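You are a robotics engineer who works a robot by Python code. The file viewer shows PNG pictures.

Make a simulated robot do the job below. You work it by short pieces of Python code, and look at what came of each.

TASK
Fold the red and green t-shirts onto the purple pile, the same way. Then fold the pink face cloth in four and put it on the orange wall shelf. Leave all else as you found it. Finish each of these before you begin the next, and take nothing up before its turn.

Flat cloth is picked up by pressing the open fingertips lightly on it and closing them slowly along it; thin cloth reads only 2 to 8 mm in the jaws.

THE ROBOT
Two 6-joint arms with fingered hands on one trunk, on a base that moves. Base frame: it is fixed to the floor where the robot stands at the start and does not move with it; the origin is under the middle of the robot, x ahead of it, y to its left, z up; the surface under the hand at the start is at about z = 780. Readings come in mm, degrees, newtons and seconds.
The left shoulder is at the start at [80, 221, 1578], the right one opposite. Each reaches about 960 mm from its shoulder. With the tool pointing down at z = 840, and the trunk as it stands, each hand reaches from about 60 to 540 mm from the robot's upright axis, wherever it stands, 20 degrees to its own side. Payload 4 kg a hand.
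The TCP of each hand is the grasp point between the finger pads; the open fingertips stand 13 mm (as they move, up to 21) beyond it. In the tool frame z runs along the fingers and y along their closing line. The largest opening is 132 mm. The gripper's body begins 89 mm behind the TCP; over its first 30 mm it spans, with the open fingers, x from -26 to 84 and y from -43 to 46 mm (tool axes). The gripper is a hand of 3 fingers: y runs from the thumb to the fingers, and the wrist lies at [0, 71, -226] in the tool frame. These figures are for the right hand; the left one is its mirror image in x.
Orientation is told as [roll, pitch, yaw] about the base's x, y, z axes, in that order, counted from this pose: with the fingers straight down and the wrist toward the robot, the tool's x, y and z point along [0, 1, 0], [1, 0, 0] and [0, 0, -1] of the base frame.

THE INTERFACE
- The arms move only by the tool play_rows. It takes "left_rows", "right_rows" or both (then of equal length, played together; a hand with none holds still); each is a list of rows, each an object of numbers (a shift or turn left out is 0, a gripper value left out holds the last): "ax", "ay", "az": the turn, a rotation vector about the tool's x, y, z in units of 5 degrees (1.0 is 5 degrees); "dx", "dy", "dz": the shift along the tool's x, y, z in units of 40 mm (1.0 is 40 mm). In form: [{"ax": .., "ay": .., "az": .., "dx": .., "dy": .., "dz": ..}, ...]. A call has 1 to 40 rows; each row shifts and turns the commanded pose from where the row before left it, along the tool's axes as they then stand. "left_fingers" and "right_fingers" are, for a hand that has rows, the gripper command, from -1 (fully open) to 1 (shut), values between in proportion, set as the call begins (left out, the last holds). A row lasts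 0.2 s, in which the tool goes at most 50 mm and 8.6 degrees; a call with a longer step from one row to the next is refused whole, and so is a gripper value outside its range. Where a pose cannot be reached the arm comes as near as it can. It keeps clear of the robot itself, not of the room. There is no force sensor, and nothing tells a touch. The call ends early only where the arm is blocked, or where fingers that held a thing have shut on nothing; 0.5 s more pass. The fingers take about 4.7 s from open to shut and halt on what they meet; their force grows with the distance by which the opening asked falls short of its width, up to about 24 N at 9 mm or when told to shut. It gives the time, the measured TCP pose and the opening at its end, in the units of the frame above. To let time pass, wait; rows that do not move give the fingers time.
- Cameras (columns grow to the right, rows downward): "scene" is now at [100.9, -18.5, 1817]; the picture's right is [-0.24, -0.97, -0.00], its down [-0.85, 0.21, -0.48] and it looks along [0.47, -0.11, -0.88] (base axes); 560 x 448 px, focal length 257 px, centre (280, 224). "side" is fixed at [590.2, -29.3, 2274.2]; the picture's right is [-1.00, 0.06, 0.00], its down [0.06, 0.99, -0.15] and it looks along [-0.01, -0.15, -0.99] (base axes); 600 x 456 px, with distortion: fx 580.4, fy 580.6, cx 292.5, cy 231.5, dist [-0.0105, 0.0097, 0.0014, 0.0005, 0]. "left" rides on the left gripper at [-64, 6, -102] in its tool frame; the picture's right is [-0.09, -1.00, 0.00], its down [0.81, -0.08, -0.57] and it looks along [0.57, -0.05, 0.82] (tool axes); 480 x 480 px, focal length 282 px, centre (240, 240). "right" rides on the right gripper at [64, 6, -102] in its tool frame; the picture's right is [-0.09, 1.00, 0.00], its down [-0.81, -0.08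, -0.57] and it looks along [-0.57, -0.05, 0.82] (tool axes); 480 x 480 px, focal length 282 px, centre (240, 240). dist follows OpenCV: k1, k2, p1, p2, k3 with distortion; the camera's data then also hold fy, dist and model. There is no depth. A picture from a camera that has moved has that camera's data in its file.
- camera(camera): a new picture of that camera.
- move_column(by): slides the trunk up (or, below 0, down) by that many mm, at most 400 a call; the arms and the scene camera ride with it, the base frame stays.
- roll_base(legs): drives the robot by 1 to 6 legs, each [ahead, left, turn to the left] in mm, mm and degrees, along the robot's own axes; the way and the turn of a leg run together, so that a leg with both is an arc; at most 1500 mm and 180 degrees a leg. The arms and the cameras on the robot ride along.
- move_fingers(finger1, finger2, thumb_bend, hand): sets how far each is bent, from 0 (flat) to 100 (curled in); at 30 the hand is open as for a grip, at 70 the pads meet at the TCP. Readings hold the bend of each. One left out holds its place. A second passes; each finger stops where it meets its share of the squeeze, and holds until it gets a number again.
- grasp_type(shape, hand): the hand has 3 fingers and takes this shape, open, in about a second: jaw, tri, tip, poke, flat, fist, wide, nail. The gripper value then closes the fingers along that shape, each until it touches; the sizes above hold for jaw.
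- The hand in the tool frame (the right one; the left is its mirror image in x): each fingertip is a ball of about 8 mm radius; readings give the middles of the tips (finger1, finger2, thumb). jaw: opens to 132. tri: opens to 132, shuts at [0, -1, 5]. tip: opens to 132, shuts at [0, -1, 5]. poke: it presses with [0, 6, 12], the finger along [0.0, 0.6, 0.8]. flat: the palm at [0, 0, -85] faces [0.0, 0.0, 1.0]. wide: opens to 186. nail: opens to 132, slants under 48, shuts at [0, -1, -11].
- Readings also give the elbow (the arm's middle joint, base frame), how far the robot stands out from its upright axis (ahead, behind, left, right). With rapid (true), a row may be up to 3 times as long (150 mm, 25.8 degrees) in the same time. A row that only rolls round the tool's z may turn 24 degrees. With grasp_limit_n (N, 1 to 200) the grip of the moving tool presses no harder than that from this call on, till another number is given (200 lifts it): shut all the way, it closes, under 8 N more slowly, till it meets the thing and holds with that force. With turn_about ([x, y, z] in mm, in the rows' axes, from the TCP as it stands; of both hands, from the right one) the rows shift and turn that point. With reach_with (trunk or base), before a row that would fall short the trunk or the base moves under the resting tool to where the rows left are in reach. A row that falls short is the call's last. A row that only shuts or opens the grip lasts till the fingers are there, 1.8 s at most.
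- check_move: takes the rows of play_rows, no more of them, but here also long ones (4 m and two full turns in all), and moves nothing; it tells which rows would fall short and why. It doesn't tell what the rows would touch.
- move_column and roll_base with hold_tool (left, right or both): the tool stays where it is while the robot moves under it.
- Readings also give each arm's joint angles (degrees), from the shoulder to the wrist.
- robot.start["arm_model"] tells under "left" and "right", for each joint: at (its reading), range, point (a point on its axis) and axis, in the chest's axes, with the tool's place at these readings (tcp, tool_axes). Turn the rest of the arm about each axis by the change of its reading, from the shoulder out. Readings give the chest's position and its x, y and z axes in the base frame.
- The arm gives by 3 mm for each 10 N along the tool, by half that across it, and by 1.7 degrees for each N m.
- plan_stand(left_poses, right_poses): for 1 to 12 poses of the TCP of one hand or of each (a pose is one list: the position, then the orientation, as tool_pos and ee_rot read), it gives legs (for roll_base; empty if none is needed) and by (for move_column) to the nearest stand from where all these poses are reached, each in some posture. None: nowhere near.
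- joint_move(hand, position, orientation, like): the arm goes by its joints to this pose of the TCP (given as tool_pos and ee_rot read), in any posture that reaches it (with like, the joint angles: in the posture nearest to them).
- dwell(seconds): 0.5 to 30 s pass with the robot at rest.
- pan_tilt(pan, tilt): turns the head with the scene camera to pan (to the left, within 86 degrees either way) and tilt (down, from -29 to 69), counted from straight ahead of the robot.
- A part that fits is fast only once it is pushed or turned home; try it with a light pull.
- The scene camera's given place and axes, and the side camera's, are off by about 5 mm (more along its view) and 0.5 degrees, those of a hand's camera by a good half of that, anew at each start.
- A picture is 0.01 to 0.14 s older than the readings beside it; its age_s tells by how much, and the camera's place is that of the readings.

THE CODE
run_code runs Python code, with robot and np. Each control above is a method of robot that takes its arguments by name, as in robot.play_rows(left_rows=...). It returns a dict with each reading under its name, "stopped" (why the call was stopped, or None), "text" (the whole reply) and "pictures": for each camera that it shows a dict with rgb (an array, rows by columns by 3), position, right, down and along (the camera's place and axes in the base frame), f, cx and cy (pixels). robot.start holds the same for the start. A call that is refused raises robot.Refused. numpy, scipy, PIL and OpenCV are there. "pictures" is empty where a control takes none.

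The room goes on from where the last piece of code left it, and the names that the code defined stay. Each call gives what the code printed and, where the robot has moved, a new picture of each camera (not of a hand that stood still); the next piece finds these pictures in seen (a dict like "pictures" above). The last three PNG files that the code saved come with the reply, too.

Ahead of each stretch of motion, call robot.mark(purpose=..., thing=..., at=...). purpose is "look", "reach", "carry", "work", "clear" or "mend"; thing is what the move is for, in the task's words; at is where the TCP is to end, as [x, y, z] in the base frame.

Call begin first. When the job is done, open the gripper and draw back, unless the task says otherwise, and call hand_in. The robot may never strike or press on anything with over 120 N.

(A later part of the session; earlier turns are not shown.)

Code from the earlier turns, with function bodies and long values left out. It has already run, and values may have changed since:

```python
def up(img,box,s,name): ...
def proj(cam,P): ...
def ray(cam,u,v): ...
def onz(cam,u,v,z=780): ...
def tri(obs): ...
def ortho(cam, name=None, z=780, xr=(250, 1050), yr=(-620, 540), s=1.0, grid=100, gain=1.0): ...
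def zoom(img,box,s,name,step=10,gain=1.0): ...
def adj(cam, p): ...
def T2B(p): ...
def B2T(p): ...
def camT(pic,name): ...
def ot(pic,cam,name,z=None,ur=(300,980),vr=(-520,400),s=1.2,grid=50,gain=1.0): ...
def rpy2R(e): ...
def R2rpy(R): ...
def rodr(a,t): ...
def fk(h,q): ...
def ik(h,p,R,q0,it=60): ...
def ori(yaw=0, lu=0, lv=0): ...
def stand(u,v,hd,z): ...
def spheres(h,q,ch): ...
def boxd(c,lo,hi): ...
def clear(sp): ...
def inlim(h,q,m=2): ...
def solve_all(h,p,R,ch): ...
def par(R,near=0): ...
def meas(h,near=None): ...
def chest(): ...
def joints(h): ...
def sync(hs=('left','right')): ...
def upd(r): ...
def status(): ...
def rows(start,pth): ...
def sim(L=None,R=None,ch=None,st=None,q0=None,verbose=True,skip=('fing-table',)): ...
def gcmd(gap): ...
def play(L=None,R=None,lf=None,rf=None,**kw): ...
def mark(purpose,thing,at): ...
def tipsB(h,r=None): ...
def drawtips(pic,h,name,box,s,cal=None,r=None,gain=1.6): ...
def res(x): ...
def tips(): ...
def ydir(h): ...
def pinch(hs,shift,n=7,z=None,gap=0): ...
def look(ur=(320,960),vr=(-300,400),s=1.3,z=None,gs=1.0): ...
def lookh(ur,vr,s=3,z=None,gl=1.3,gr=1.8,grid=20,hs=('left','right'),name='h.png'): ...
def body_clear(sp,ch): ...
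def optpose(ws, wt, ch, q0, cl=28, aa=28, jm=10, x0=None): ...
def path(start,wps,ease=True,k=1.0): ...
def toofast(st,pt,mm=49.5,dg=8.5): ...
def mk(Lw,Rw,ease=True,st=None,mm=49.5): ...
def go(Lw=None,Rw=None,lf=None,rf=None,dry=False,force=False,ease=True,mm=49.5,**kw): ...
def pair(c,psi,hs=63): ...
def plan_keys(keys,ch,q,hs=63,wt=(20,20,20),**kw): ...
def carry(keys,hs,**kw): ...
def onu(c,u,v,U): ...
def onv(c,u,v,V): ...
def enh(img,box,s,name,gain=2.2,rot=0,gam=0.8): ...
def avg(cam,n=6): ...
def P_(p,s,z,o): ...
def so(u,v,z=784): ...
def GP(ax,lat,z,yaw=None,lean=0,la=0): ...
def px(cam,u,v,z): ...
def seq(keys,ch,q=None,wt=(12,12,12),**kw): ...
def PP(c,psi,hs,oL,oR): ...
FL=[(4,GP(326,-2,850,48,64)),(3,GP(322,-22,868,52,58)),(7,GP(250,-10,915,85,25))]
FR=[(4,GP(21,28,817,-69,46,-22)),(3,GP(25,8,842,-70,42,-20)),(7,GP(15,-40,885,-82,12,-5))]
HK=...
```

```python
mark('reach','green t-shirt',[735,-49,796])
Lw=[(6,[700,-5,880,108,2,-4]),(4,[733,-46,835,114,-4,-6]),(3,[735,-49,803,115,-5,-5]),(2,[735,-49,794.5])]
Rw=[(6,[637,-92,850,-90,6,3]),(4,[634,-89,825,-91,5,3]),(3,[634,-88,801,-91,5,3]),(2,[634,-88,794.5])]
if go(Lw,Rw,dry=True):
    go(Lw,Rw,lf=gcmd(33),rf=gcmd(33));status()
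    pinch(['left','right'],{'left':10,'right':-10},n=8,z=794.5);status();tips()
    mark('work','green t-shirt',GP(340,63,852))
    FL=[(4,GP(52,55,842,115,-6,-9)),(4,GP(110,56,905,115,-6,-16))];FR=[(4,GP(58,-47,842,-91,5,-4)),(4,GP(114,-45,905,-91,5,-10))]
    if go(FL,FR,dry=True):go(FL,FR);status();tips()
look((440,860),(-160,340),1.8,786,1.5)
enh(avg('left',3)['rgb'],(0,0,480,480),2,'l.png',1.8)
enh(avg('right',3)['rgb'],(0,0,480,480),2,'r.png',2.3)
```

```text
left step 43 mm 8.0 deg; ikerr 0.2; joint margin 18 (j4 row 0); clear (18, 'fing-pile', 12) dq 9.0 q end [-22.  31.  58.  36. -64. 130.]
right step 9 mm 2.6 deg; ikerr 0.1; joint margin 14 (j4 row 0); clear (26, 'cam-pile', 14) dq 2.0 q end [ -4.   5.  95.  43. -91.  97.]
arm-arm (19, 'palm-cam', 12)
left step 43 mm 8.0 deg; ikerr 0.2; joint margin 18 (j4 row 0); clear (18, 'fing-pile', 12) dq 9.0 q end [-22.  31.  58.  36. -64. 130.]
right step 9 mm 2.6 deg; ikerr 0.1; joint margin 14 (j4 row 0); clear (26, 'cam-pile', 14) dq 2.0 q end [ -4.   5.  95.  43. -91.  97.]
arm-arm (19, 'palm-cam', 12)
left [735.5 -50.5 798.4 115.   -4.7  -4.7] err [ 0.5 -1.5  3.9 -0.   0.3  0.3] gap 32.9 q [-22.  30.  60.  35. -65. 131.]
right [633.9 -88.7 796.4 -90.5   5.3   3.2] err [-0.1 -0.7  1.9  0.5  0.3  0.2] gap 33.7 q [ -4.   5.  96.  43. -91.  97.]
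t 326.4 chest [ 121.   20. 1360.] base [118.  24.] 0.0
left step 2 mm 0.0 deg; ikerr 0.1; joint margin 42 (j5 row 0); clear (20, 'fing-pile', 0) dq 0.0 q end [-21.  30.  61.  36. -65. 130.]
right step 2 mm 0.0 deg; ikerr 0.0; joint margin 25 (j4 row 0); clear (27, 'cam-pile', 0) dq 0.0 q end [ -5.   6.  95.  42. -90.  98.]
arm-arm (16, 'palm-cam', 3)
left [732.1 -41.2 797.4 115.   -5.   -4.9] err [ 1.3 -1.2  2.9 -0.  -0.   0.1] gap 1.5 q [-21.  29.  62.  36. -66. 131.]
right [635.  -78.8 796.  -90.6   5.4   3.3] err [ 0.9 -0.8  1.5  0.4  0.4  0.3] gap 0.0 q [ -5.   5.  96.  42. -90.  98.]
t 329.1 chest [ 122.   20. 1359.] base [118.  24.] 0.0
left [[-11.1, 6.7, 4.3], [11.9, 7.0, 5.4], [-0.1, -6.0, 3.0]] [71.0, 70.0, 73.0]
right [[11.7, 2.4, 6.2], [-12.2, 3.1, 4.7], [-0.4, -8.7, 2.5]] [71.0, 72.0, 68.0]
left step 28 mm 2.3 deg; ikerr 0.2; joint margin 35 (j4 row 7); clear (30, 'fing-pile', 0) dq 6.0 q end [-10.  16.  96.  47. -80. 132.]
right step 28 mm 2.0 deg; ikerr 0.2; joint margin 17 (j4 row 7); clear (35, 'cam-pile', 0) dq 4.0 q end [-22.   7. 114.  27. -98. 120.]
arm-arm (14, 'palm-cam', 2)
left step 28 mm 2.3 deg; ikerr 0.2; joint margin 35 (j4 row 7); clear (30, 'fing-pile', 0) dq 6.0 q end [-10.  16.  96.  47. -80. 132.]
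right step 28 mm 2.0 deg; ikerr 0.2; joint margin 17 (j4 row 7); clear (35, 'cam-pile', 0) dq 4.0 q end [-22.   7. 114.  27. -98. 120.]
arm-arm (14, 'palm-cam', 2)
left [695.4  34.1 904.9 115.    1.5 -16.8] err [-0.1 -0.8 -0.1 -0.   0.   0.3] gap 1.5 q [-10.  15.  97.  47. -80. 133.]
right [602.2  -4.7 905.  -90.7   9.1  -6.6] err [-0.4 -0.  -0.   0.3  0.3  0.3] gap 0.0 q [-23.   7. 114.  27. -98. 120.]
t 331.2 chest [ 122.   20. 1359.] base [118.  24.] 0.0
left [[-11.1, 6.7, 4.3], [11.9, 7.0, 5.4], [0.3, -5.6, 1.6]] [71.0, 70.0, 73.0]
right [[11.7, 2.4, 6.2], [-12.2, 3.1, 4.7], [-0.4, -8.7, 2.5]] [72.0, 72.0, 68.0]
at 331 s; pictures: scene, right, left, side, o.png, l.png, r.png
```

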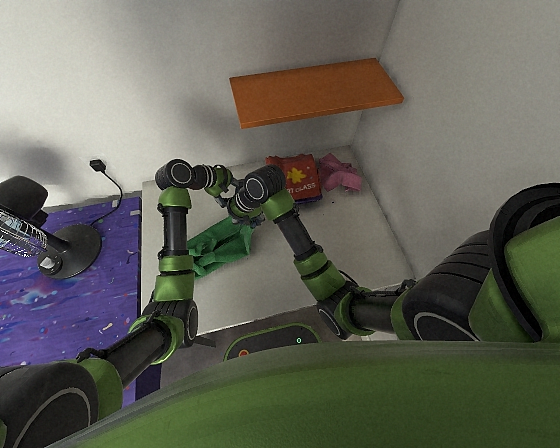

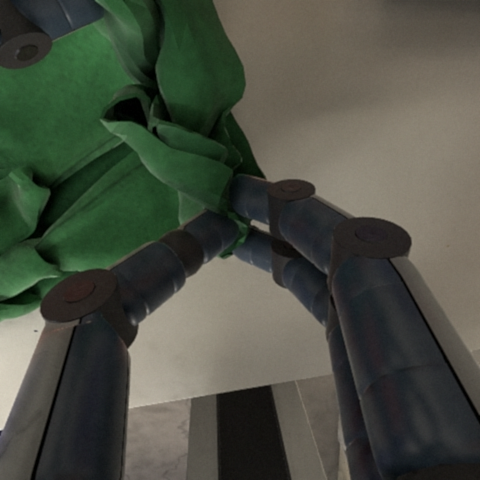

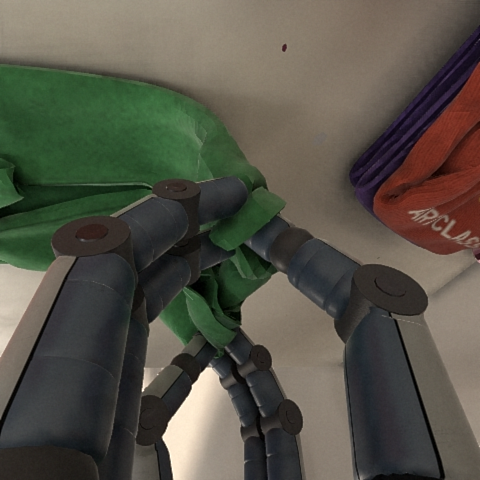

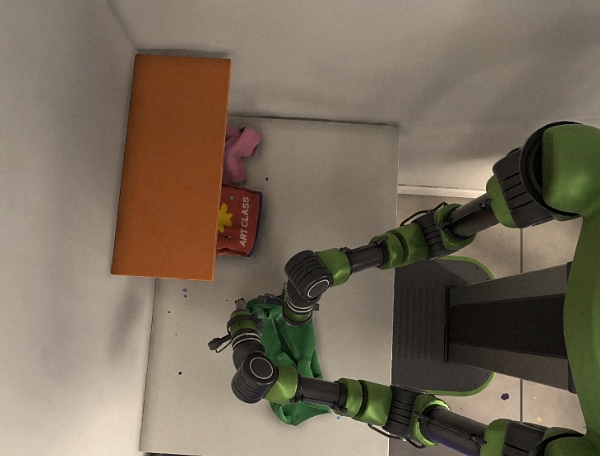

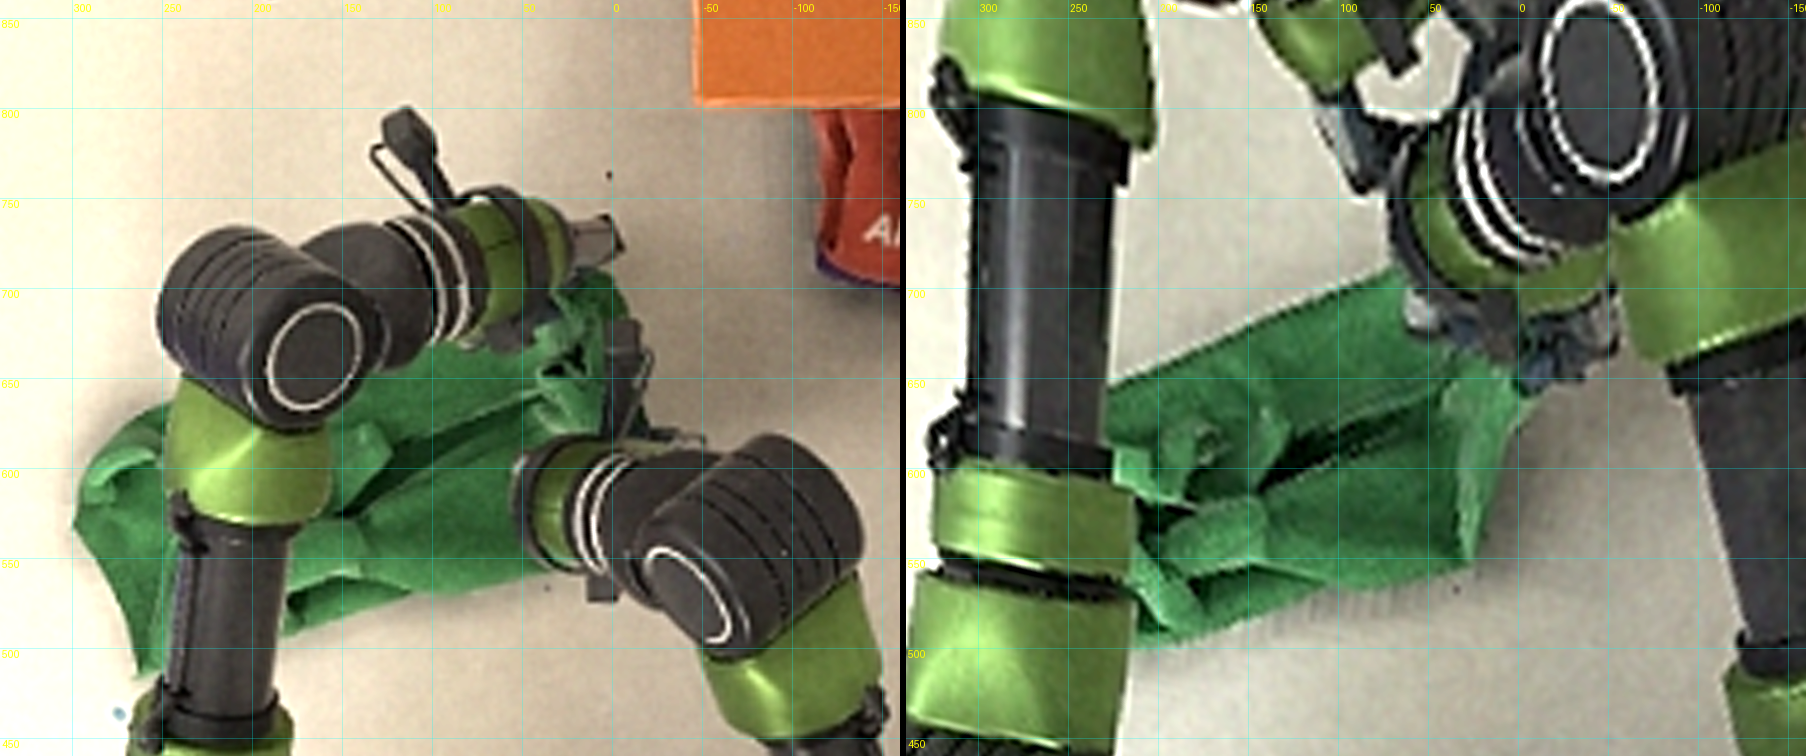

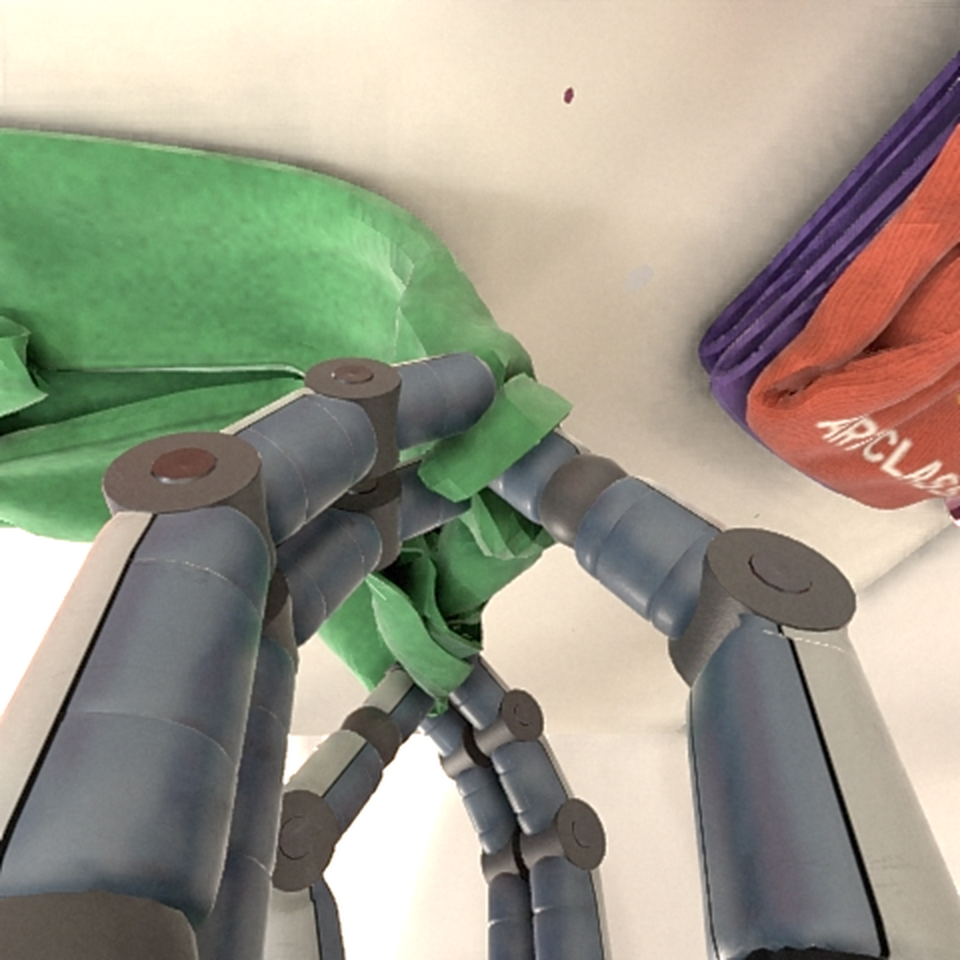

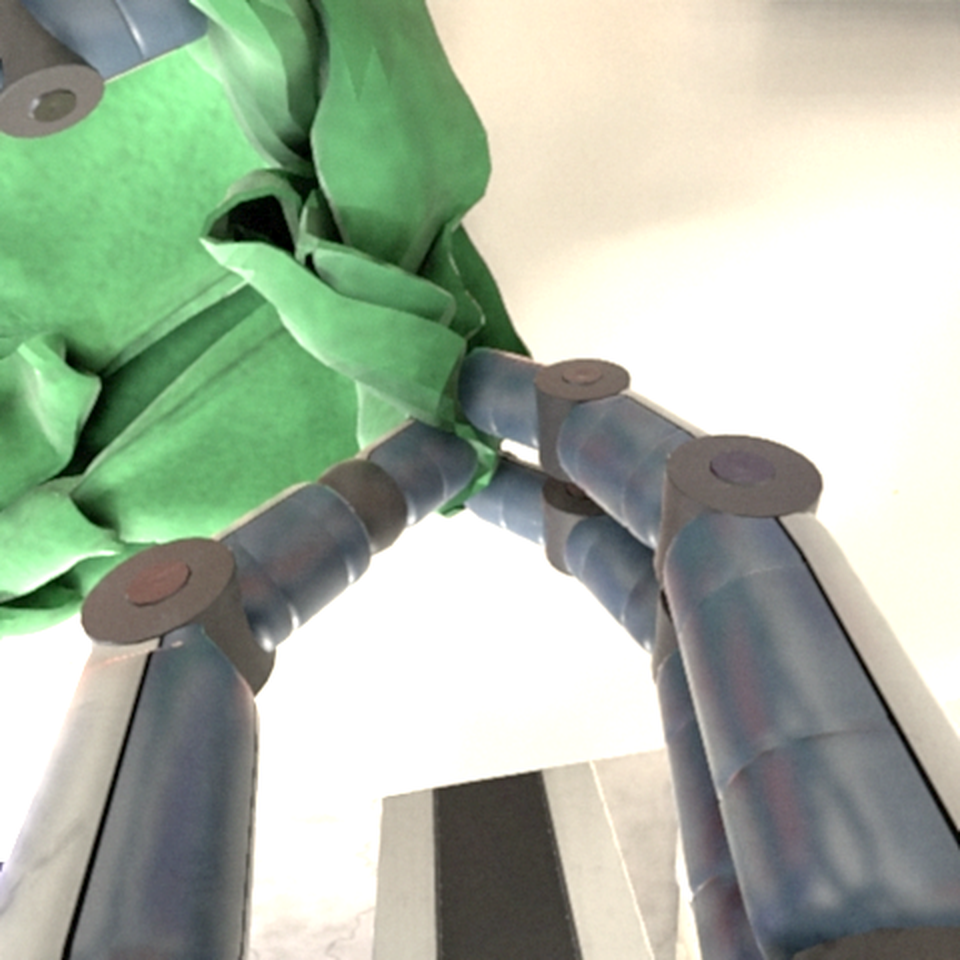

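```python
FL=[(4,GP(196,61,946,115,-6,-26)),(4,GP(272,65,924,115,-6,-37)),(3,GP(318,68,885,115,-6,-44))]
FR=[(4,GP(200,-41,946,-92,5,-20)),(4,GP(276,-37,924,-92,5,-31)),(3,GP(322,-34,885,-92,5,-37))]
if go(FL,FR,dry=True):go(FL,FR);status();tips()
look((440,760),(-40,340),2.2,795,1.5)
enh(avg('left',3)['rgb'],(0,0,480,480),2,'l.png',1.8)
enh(avg('right',3)['rgb'],(0,0,480,480),2,'r.png',2.3)
```

```text
left step 32 mm 3.3 deg; ikerr 0.2; joint margin 19 (j4 row 10); clear (113, 'palm-shelf', 0) dq 5.0 q end [ 27.   2.  97.  85. -96. 103.]
right step 32 mm 3.3 deg; ikerr 0.0; joint margin 14 (j4 row 3); clear (120, 'cam-shelf', 0) dq 6.0 q end [-61.  21.  89. -12. -91. 144.]
arm-arm (16, 'palm-cam', 0)
left step 32 mm 3.3 deg; ikerr 0.2; joint margin 19 (j4 row 10); clear (113, 'palm-shelf', 0) dq 5.0 q end [ 27.   2.  97.  85. -96. 103.]
right step 32 mm 3.3 deg; ikerr 0.0; joint margin 14 (j4 row 3); clear (120, 'cam-shelf', 0) dq 6.0 q end [-61.  21.  89. -12. -91. 144.]
arm-arm (16, 'palm-cam', 0)
left [617.6 227.9 884.7 114.9  13.5 -42.6] err [ 0.3 -0.2 -0.3 -0.1  0.  -0.2] gap 1.1 q [ 28.   1.  97.  85. -96. 103.]
right [522.8 188.  884.5 -91.8  20.6 -31.3] err [-0.7 -0.  -0.5  0.2  0.2  0. ] gap 0.0 q [-62.  20.  89. -13. -91. 144.]
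t 334.0 chest [ 122.   22. 1359.] base [118.  24.] 0.0
left [[-11.6, 6.8, 3.2], [11.9, 7.0, 5.4], [0.3, -5.6, 1.6]] [71.0, 71.0, 73.0]
right [[11.7, 2.4, 6.2], [-12.2, 3.1, 4.7], [-0.4, -8.7, 2.5]] [72.0, 72.0, 68.0]
at 334 s; pictures: scene, right, left, side, o.png, l.png, r.png
```

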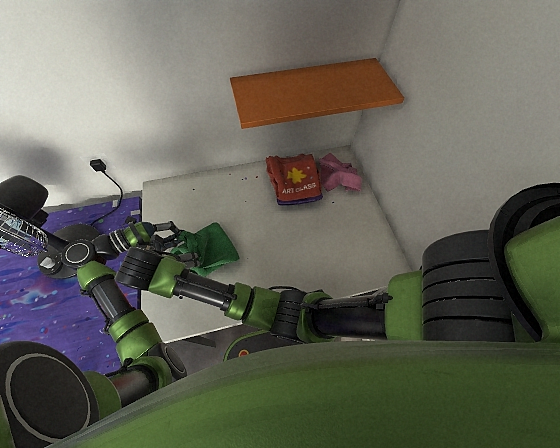

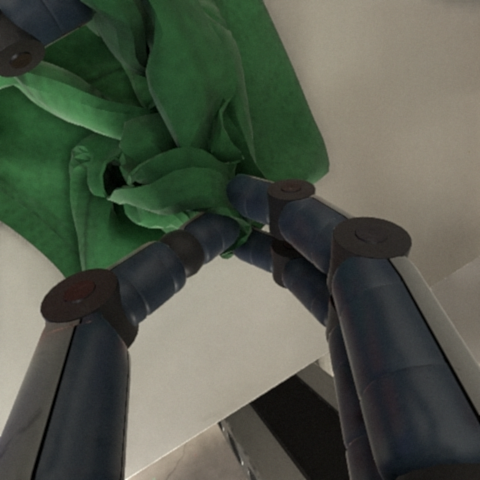

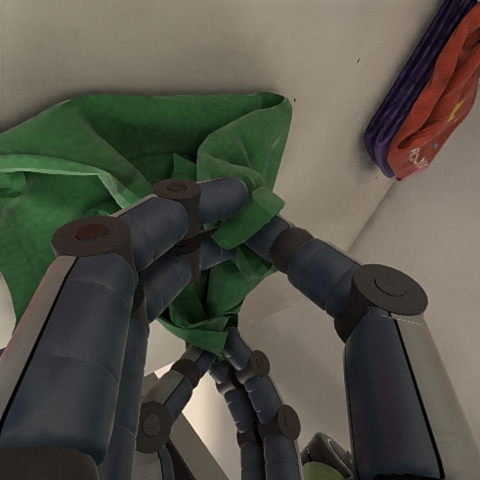

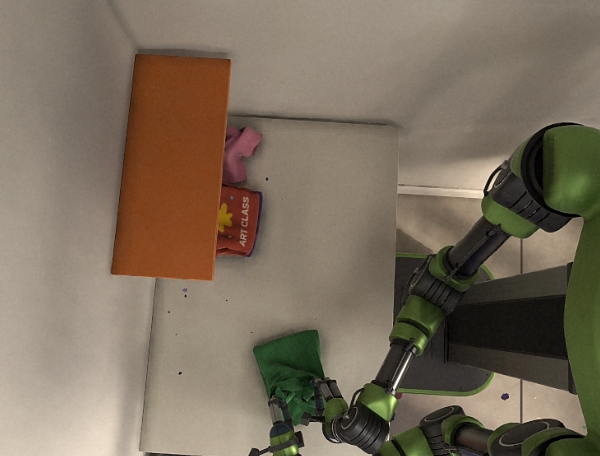

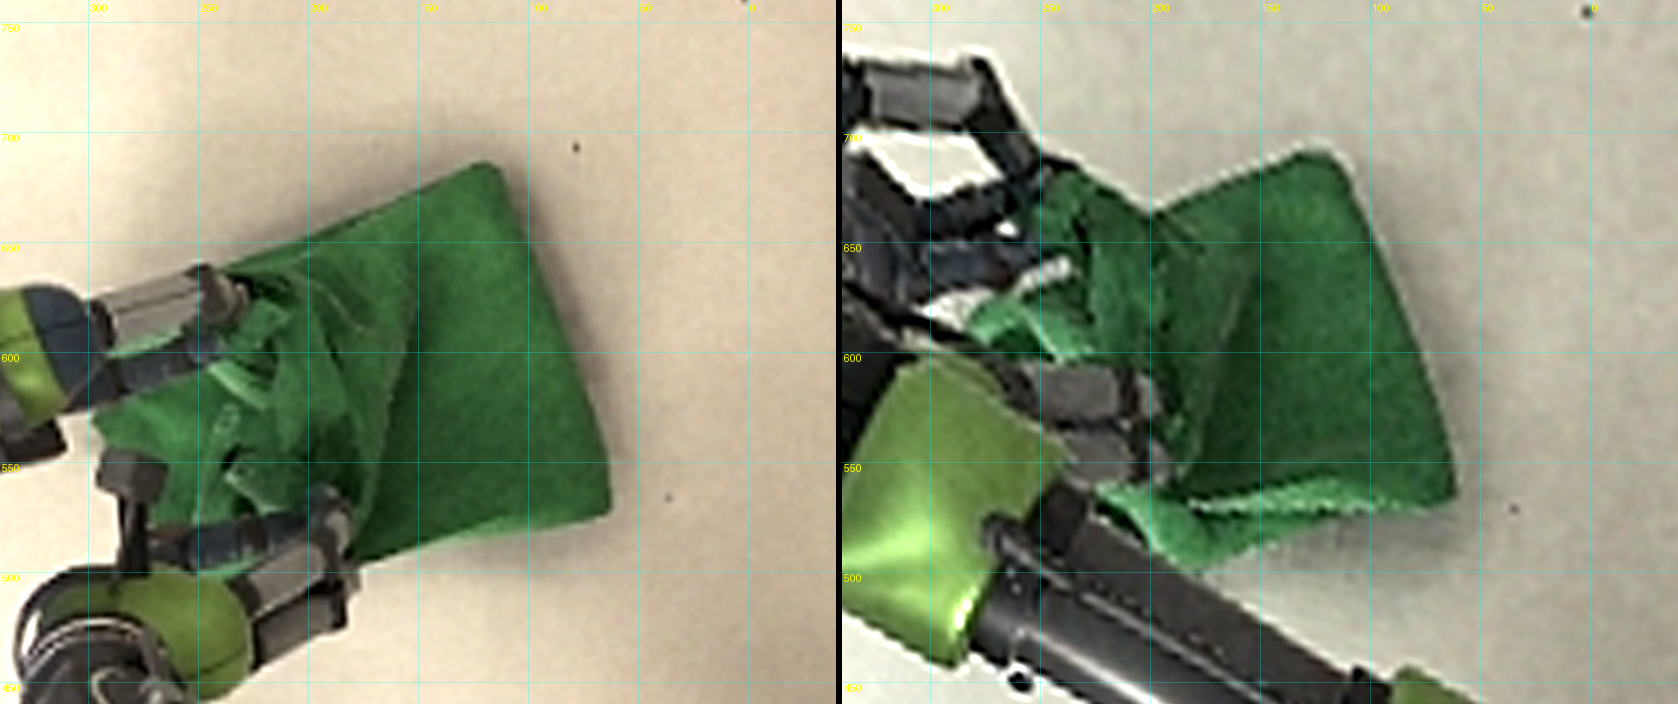

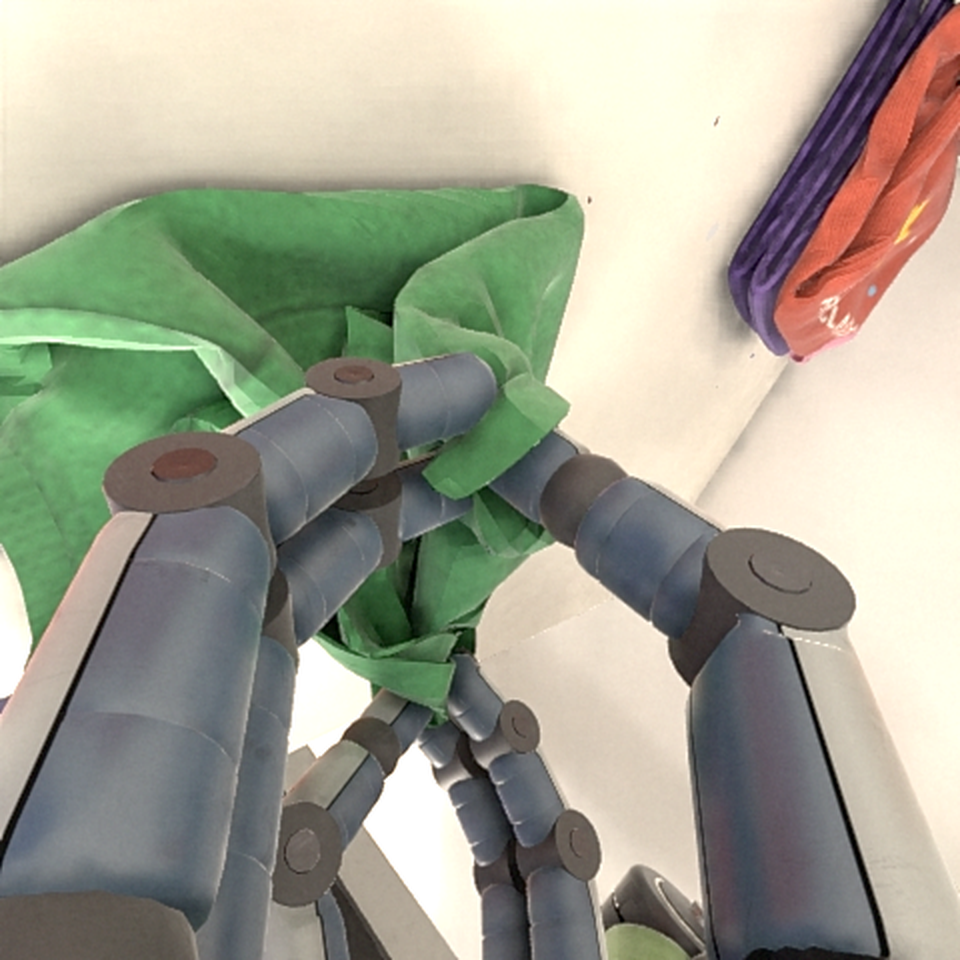

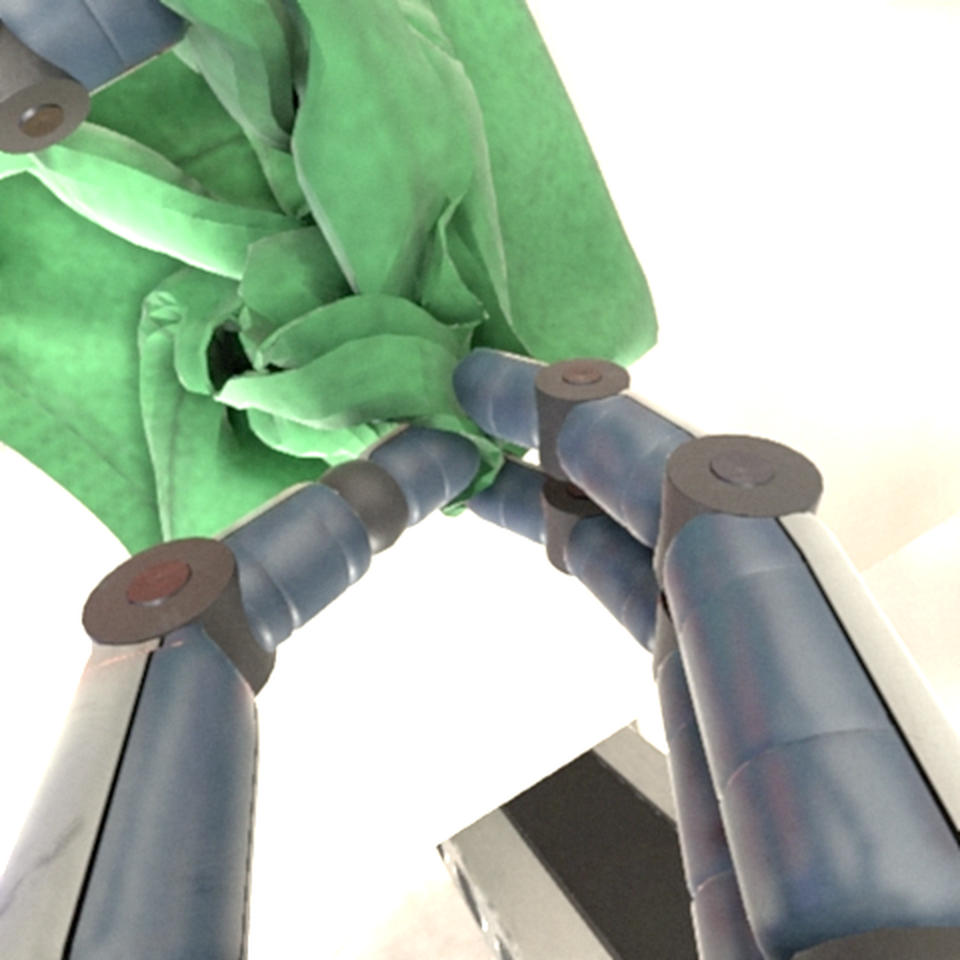

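```python
FL=[(3,GP(350,70,862,115,-6,-55)),(3,GP(366,71,840,115,-6,-62))]
FR=[(3,GP(333,-37,862,-92,5,-45)),(3,GP(341,-38,843,-92,5,-50))]
if go(FL,FR,dry=True):go(FL,FR);status();tips()
look((440,760),(-40,340),2.2,795,1.5)
enh(avg('left',3)['rgb'],(0,0,480,480),2,'l.png',1.8)
enh(avg('right',3)['rgb'],(0,0,480,480),2,'r.png',2.3)
```

```text
left step 17 mm 4.7 deg; ikerr 0.2; joint margin 9 (j4 row 5); clear (66, 'palm-table', 5) dq 5.0 q end [  38.    5.   73.   99. -106.   86.]
right step 11 mm 3.4 deg; ikerr 0.1; joint margin 23 (j5 row 5); clear (86, 'palm-table', 5) dq 4.0 q end [-67.  26.  70. -24. -87. 149.]
arm-arm (-1, 'fore-wrist', 5)
at 334 s; pictures: o.png, l.png, r.png
```

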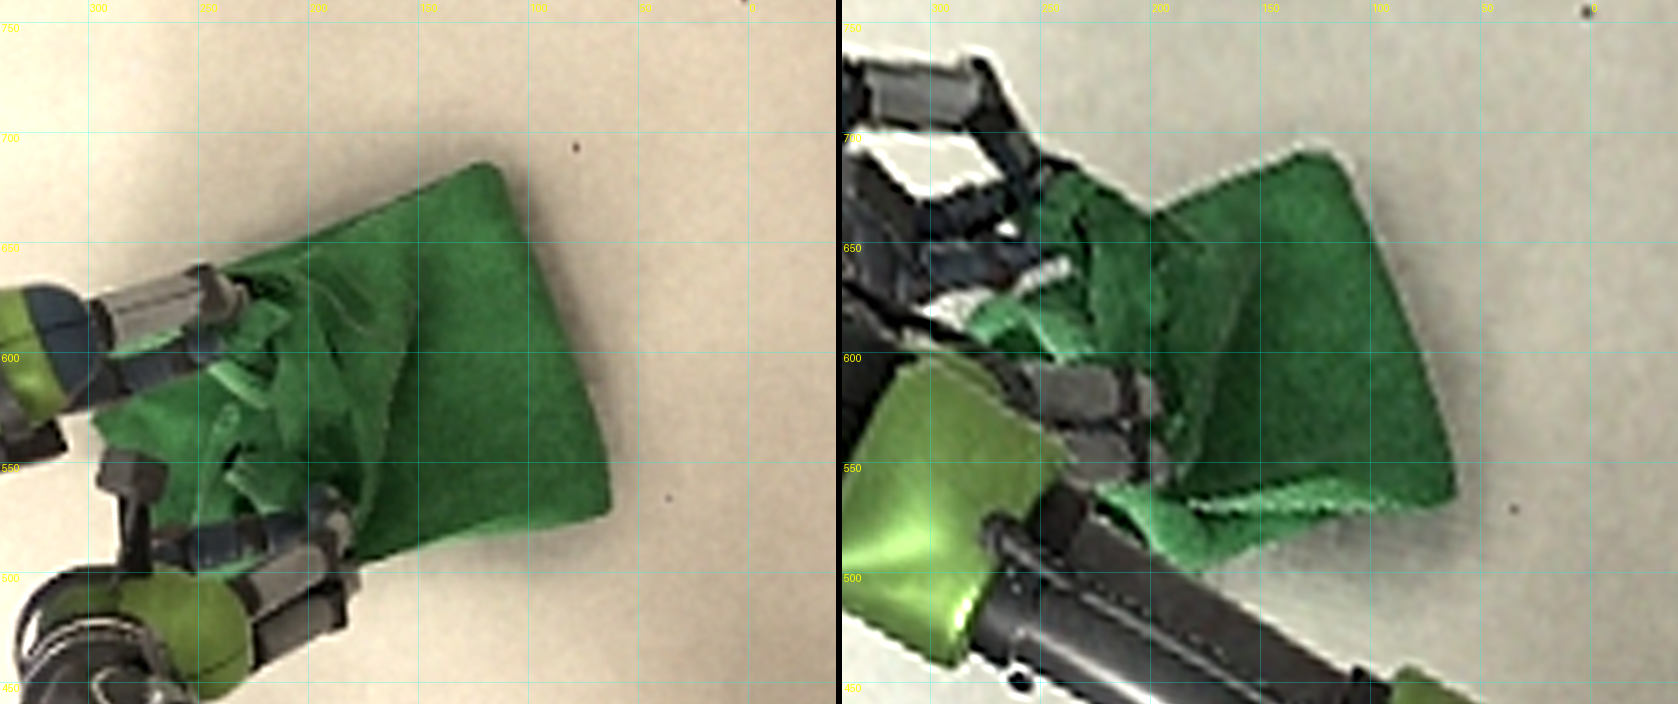

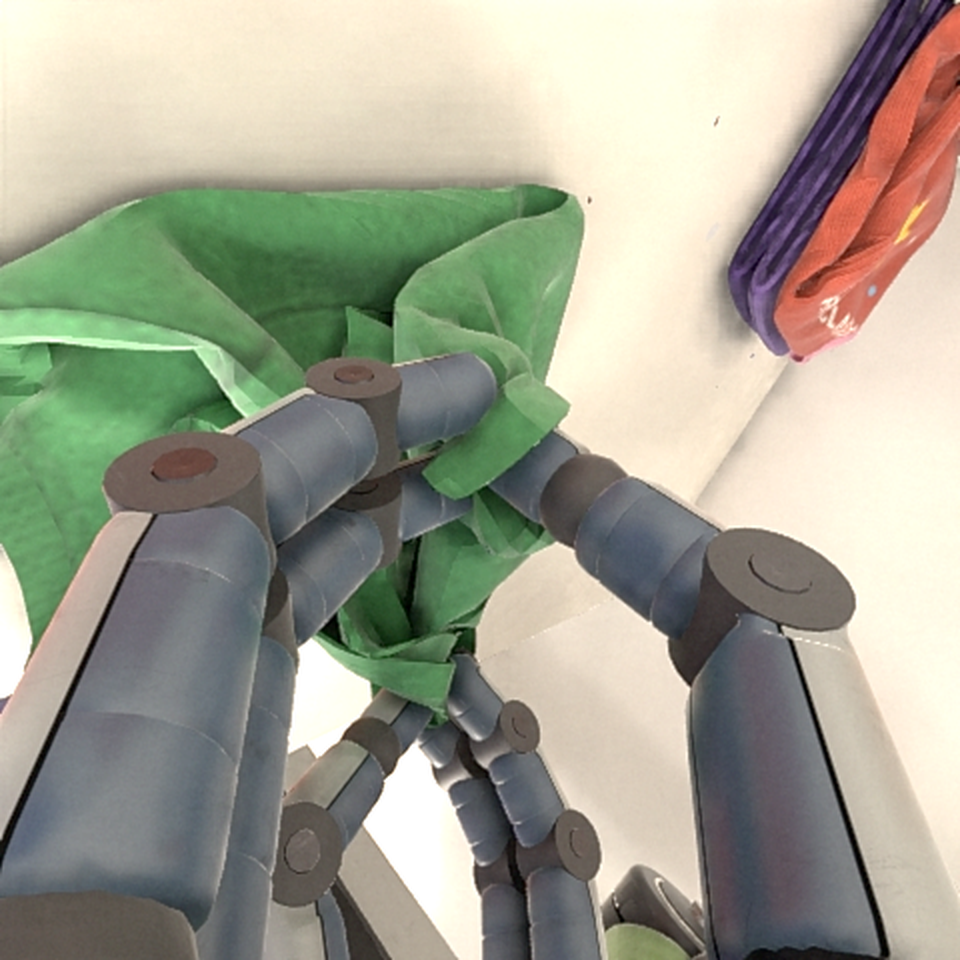

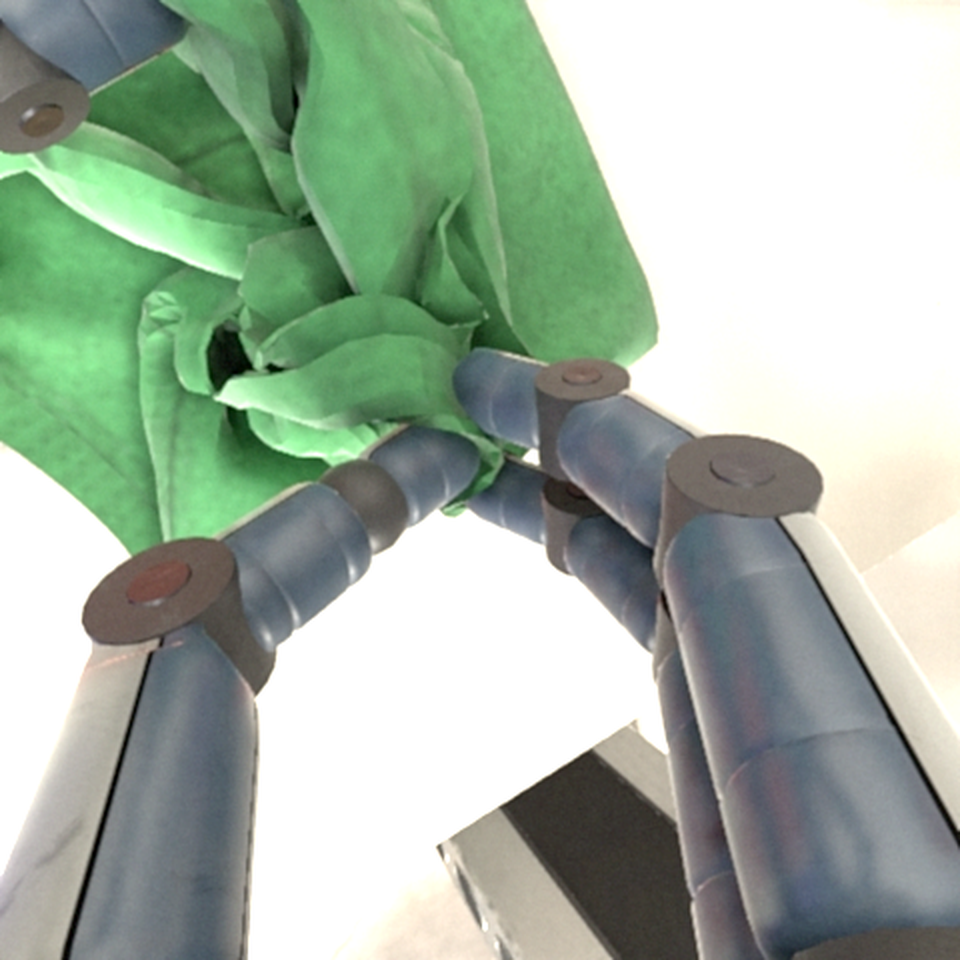

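```python
FL=[(3,GP(350,70,862,115,-8,-54)),(3,GP(366,71,840,115,-10,-60))]
FR=[(3,GP(333,-37,862,-92,3,-39)),(3,GP(341,-38,843,-92,1,-40))]
if go(FL,FR,dry=True):
    go(FL,FR);status();tips()
    look((440,760),(-40,340),2.2,795,1.5)
    enh(avg('left',3)['rgb'],(0,0,480,480),2,'l.png',1.8)
    enh(avg('right',3)['rgb'],(0,0,480,480),2,'r.png',2.3)
```

```text
left step 17 mm 4.3 deg; ikerr 0.2; joint margin 8 (j4 row 5); clear (68, 'palm-table', 5) dq 5.0 q end [  37.    7.   72.   98. -107.   90.]
right step 11 mm 1.2 deg; ikerr 0.2; joint margin 24 (j4 row 0); clear (99, 'palm-table', 5) dq 3.0 q end [-63.  24.  76. -13. -88. 148.]
arm-arm (23, 'palm-cam', 0)
left step 17 mm 4.3 deg; ikerr 0.2; joint margin 8 (j4 row 5); clear (68, 'palm-table', 5) dq 5.0 q end [  37.    7.   72.   98. -107.   90.]
right step 11 mm 1.2 deg; ikerr 0.2; joint margin 24 (j4 row 0); clear (99, 'palm-table', 5) dq 3.0 q end [-63.  24.  76. -13. -88. 148.]
arm-arm (23, 'palm-cam', 0)
left [599.  272.  839.7 115.1  16.5 -58.5] err [-0.5 -0.7 -0.3  0.1 -0.1 -0. ] gap 1.5 q [  37.    6.   73.   98. -107.   90.]
right [510.8 204.  843.  -91.8  18.5 -35.6] err [-0.9  0.5 -0.   0.2  0.5  0.1] gap 0.0 q [-64.  24.  77. -14. -88. 148.]
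t 335.8 chest [ 122.   22. 1359.] base [118.  24.] 0.0
left [[-11.6, 6.8, 3.2], [11.9, 7.0, 5.4], [0.3, -5.6, 1.6]] [71.0, 71.0, 73.0]
right [[11.7, 2.4, 6.2], [-12.2, 3.1, 4.7], [-1.1, -8.0, 2.3]] [72.0, 72.0, 68.0]
at 336 s; pictures: scene, right, left, side, o.png, l.png, r.png
```

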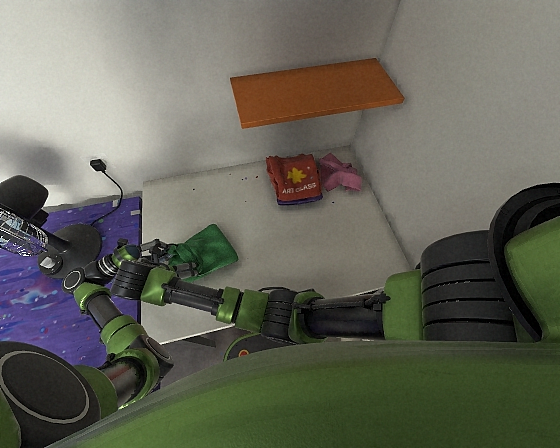

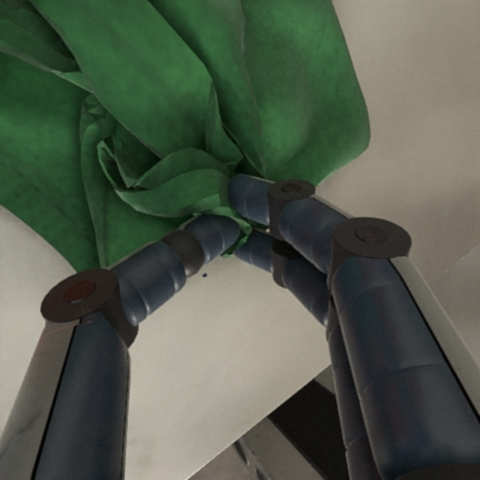

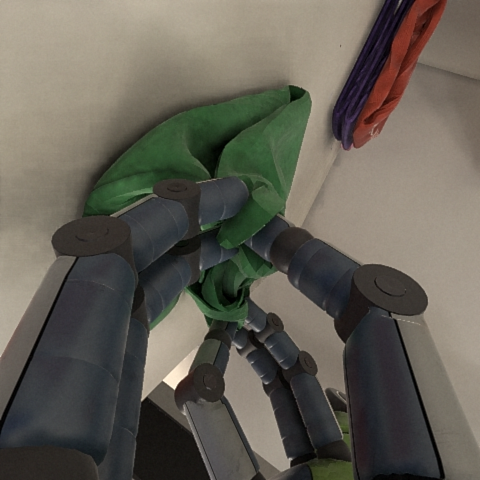

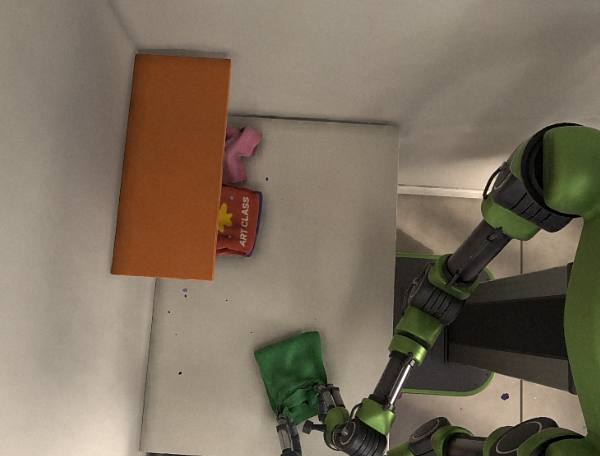

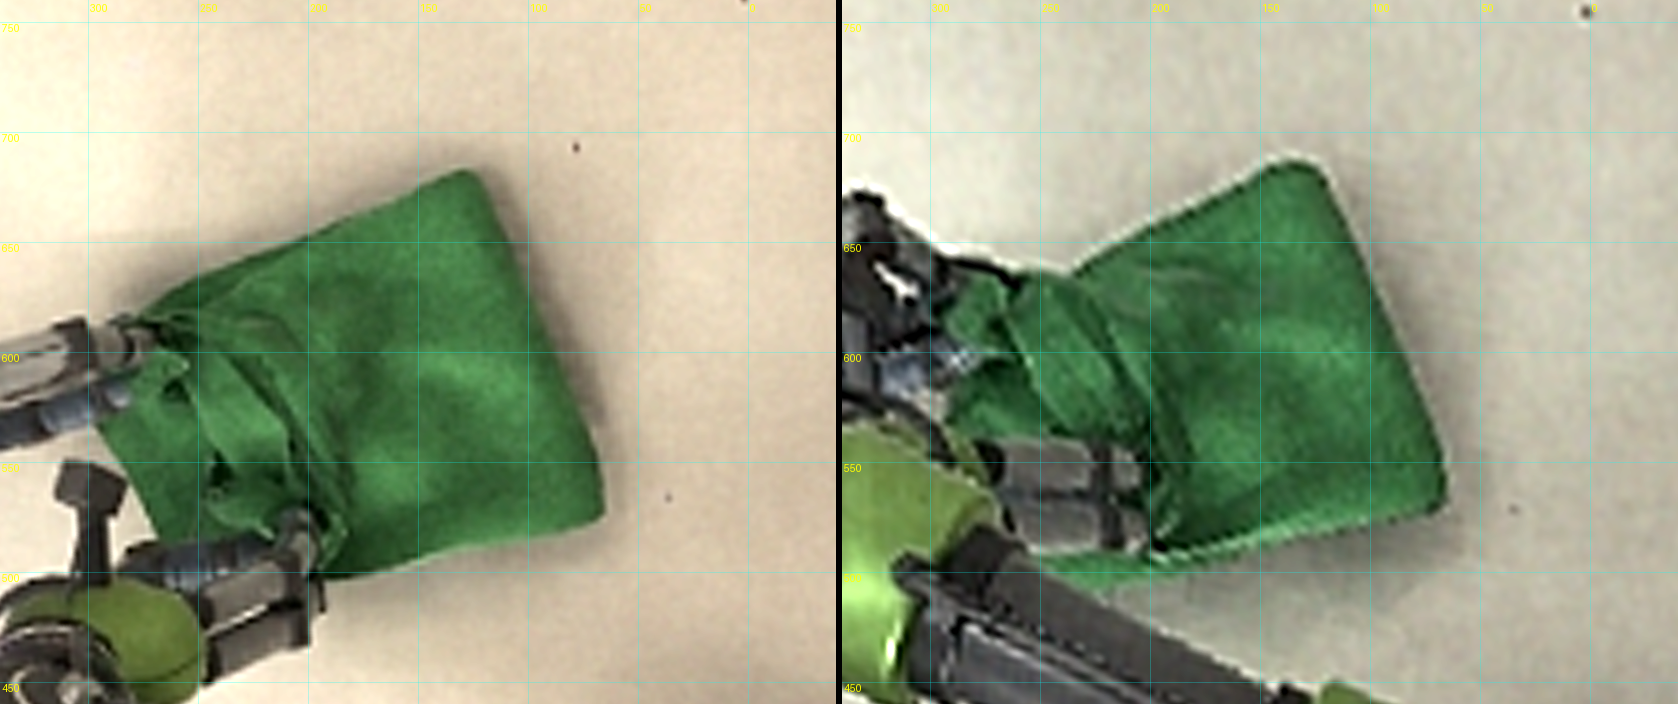

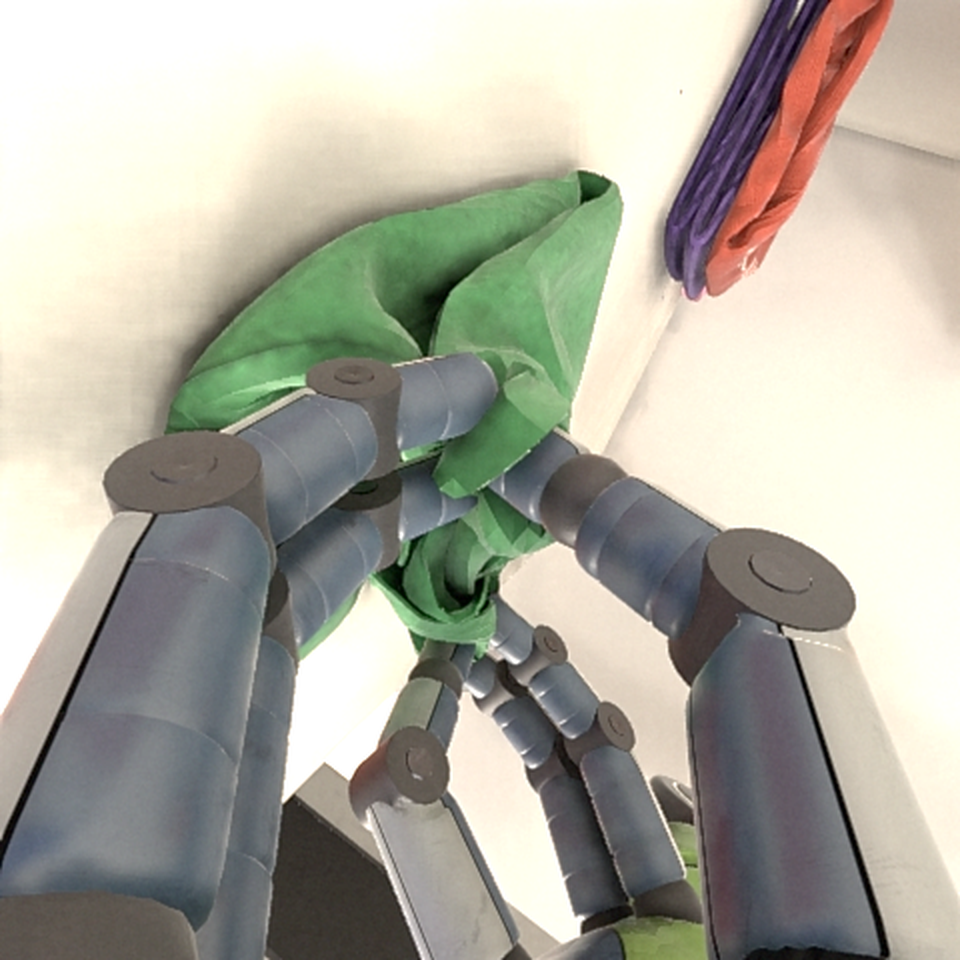

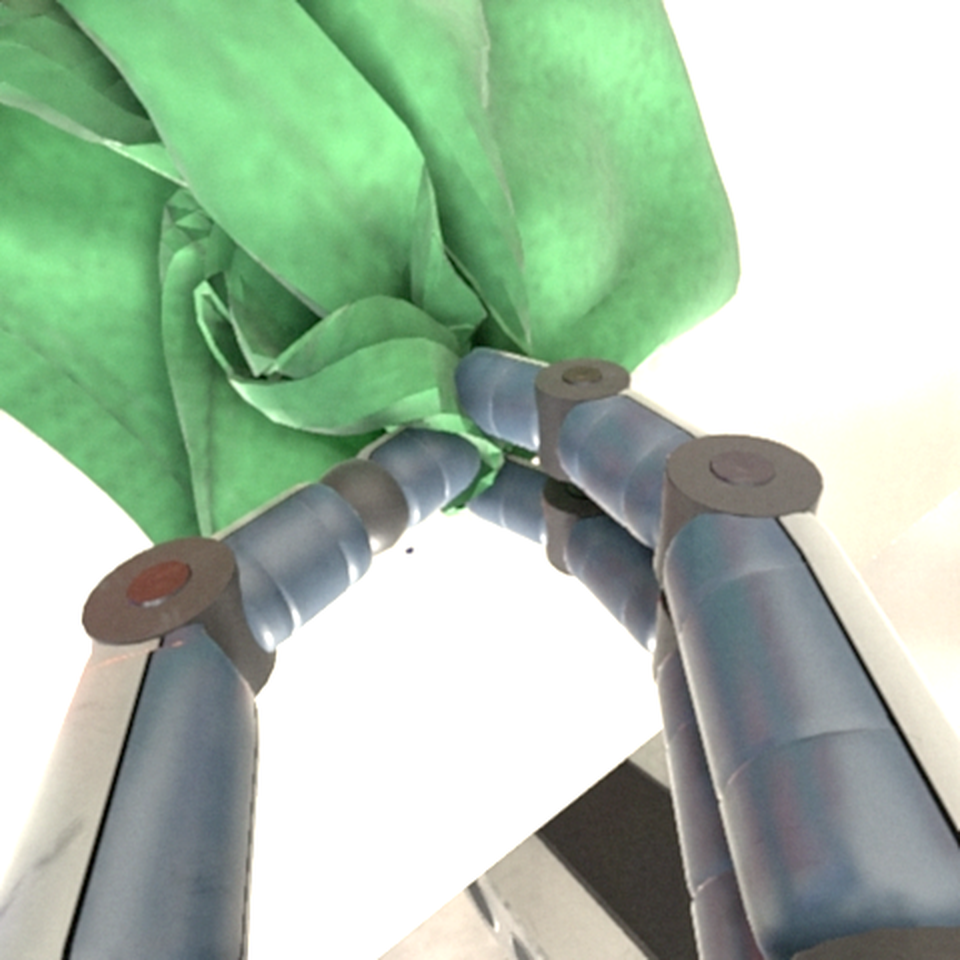

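```python
go([(2,GP(372,70,828,115,-10,-60))],[(2,GP(348,-38,830,-92,1,-38))])
mark('clear','green t-shirt',GP(215,55,880))
FL=[(4,GP(378,70,833,115,-10,-58)),(3,GP(392,72,866,115,-10,-52)),(4,GP(330,66,900,110,-8,-32)),(5,GP(215,58,880,102,-6,-4))]
FR=[(4,GP(353,-38,834,-92,1,-36)),(3,GP(362,-38,868,-92,2,-30)),(4,GP(305,-42,900,-90,4,-16)),(5,GP(220,-56,880,-86,6,2))]
if go(FL,FR,dry=True):
    go(FL,FR,lf=gcmd(32),rf=gcmd(32));status()
    look((440,760),(-40,340),2.2,795,1.5)
    enh(avg('left',3)['rgb'],(0,0,480,480),2,'l.png',1.8)
    enh(avg('right',3)['rgb'],(0,0,480,480),2,'r.png',2.3)
```

```text
left step 7 mm 0.0 deg; ikerr 0.1; joint margin 7 (j4 row 1); clear (56, 'palm-table', 1) dq 2.0 q end [  38.    8.   69.   97. -108.   87.]
right step 7 mm 1.0 deg; ikerr 0.1; joint margin 23 (j5 row 1); clear (88, 'palm-table', 1) dq 1.0 q end [-63.  24.  75. -12. -85. 149.]
arm-arm (36, 'fore-wrist', 1)
left step 30 mm 7.6 deg; ikerr 0.2; joint margin 7 (j4 row 5); clear (56, 'palm-table', 0) dq 8.0 q end [ -3.  13.  99.  45. -99. 119.]
right step 23 mm 4.8 deg; ikerr 0.1; joint margin 23 (j5 row 2); clear (88, 'palm-table', 0) dq 7.0 q end [-30.   4. 111.  37. -88. 122.]
arm-arm (23, 'palm-cam', 15)
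left step 30 mm 7.6 deg; ikerr 0.2; joint margin 7 (j4 row 5); clear (56, 'palm-table', 0) dq 8.0 q end [ -3.  13.  99.  45. -99. 119.]
right step 23 mm 4.8 deg; ikerr 0.1; joint margin 23 (j5 row 2); clear (88, 'palm-table', 0) dq 7.0 q end [-30.   4. 111.  37. -88. 122.]
arm-arm (23, 'palm-cam', 15)
left [652.3 130.8 879.5 102.3  -3.7  -6.3] err [-0.1  0.1 -0.5  0.3 -0.  -0.2] gap 33.3 q [ -2.  13. 100.  46. -99. 119.]
right [546.6  86.4 879.8 -85.7   4.8   4.2] err [-0.7 -0.1 -0.2  0.3  0.2 -0.2] gap 32.6 q [-31.   4. 112.  36. -88. 123.]
t 341.8 chest [ 122.   21. 1359.] base [118.  24.] 0.0
at 342 s; pictures: scene, right, left, side, o.png, l.png, r.png
```

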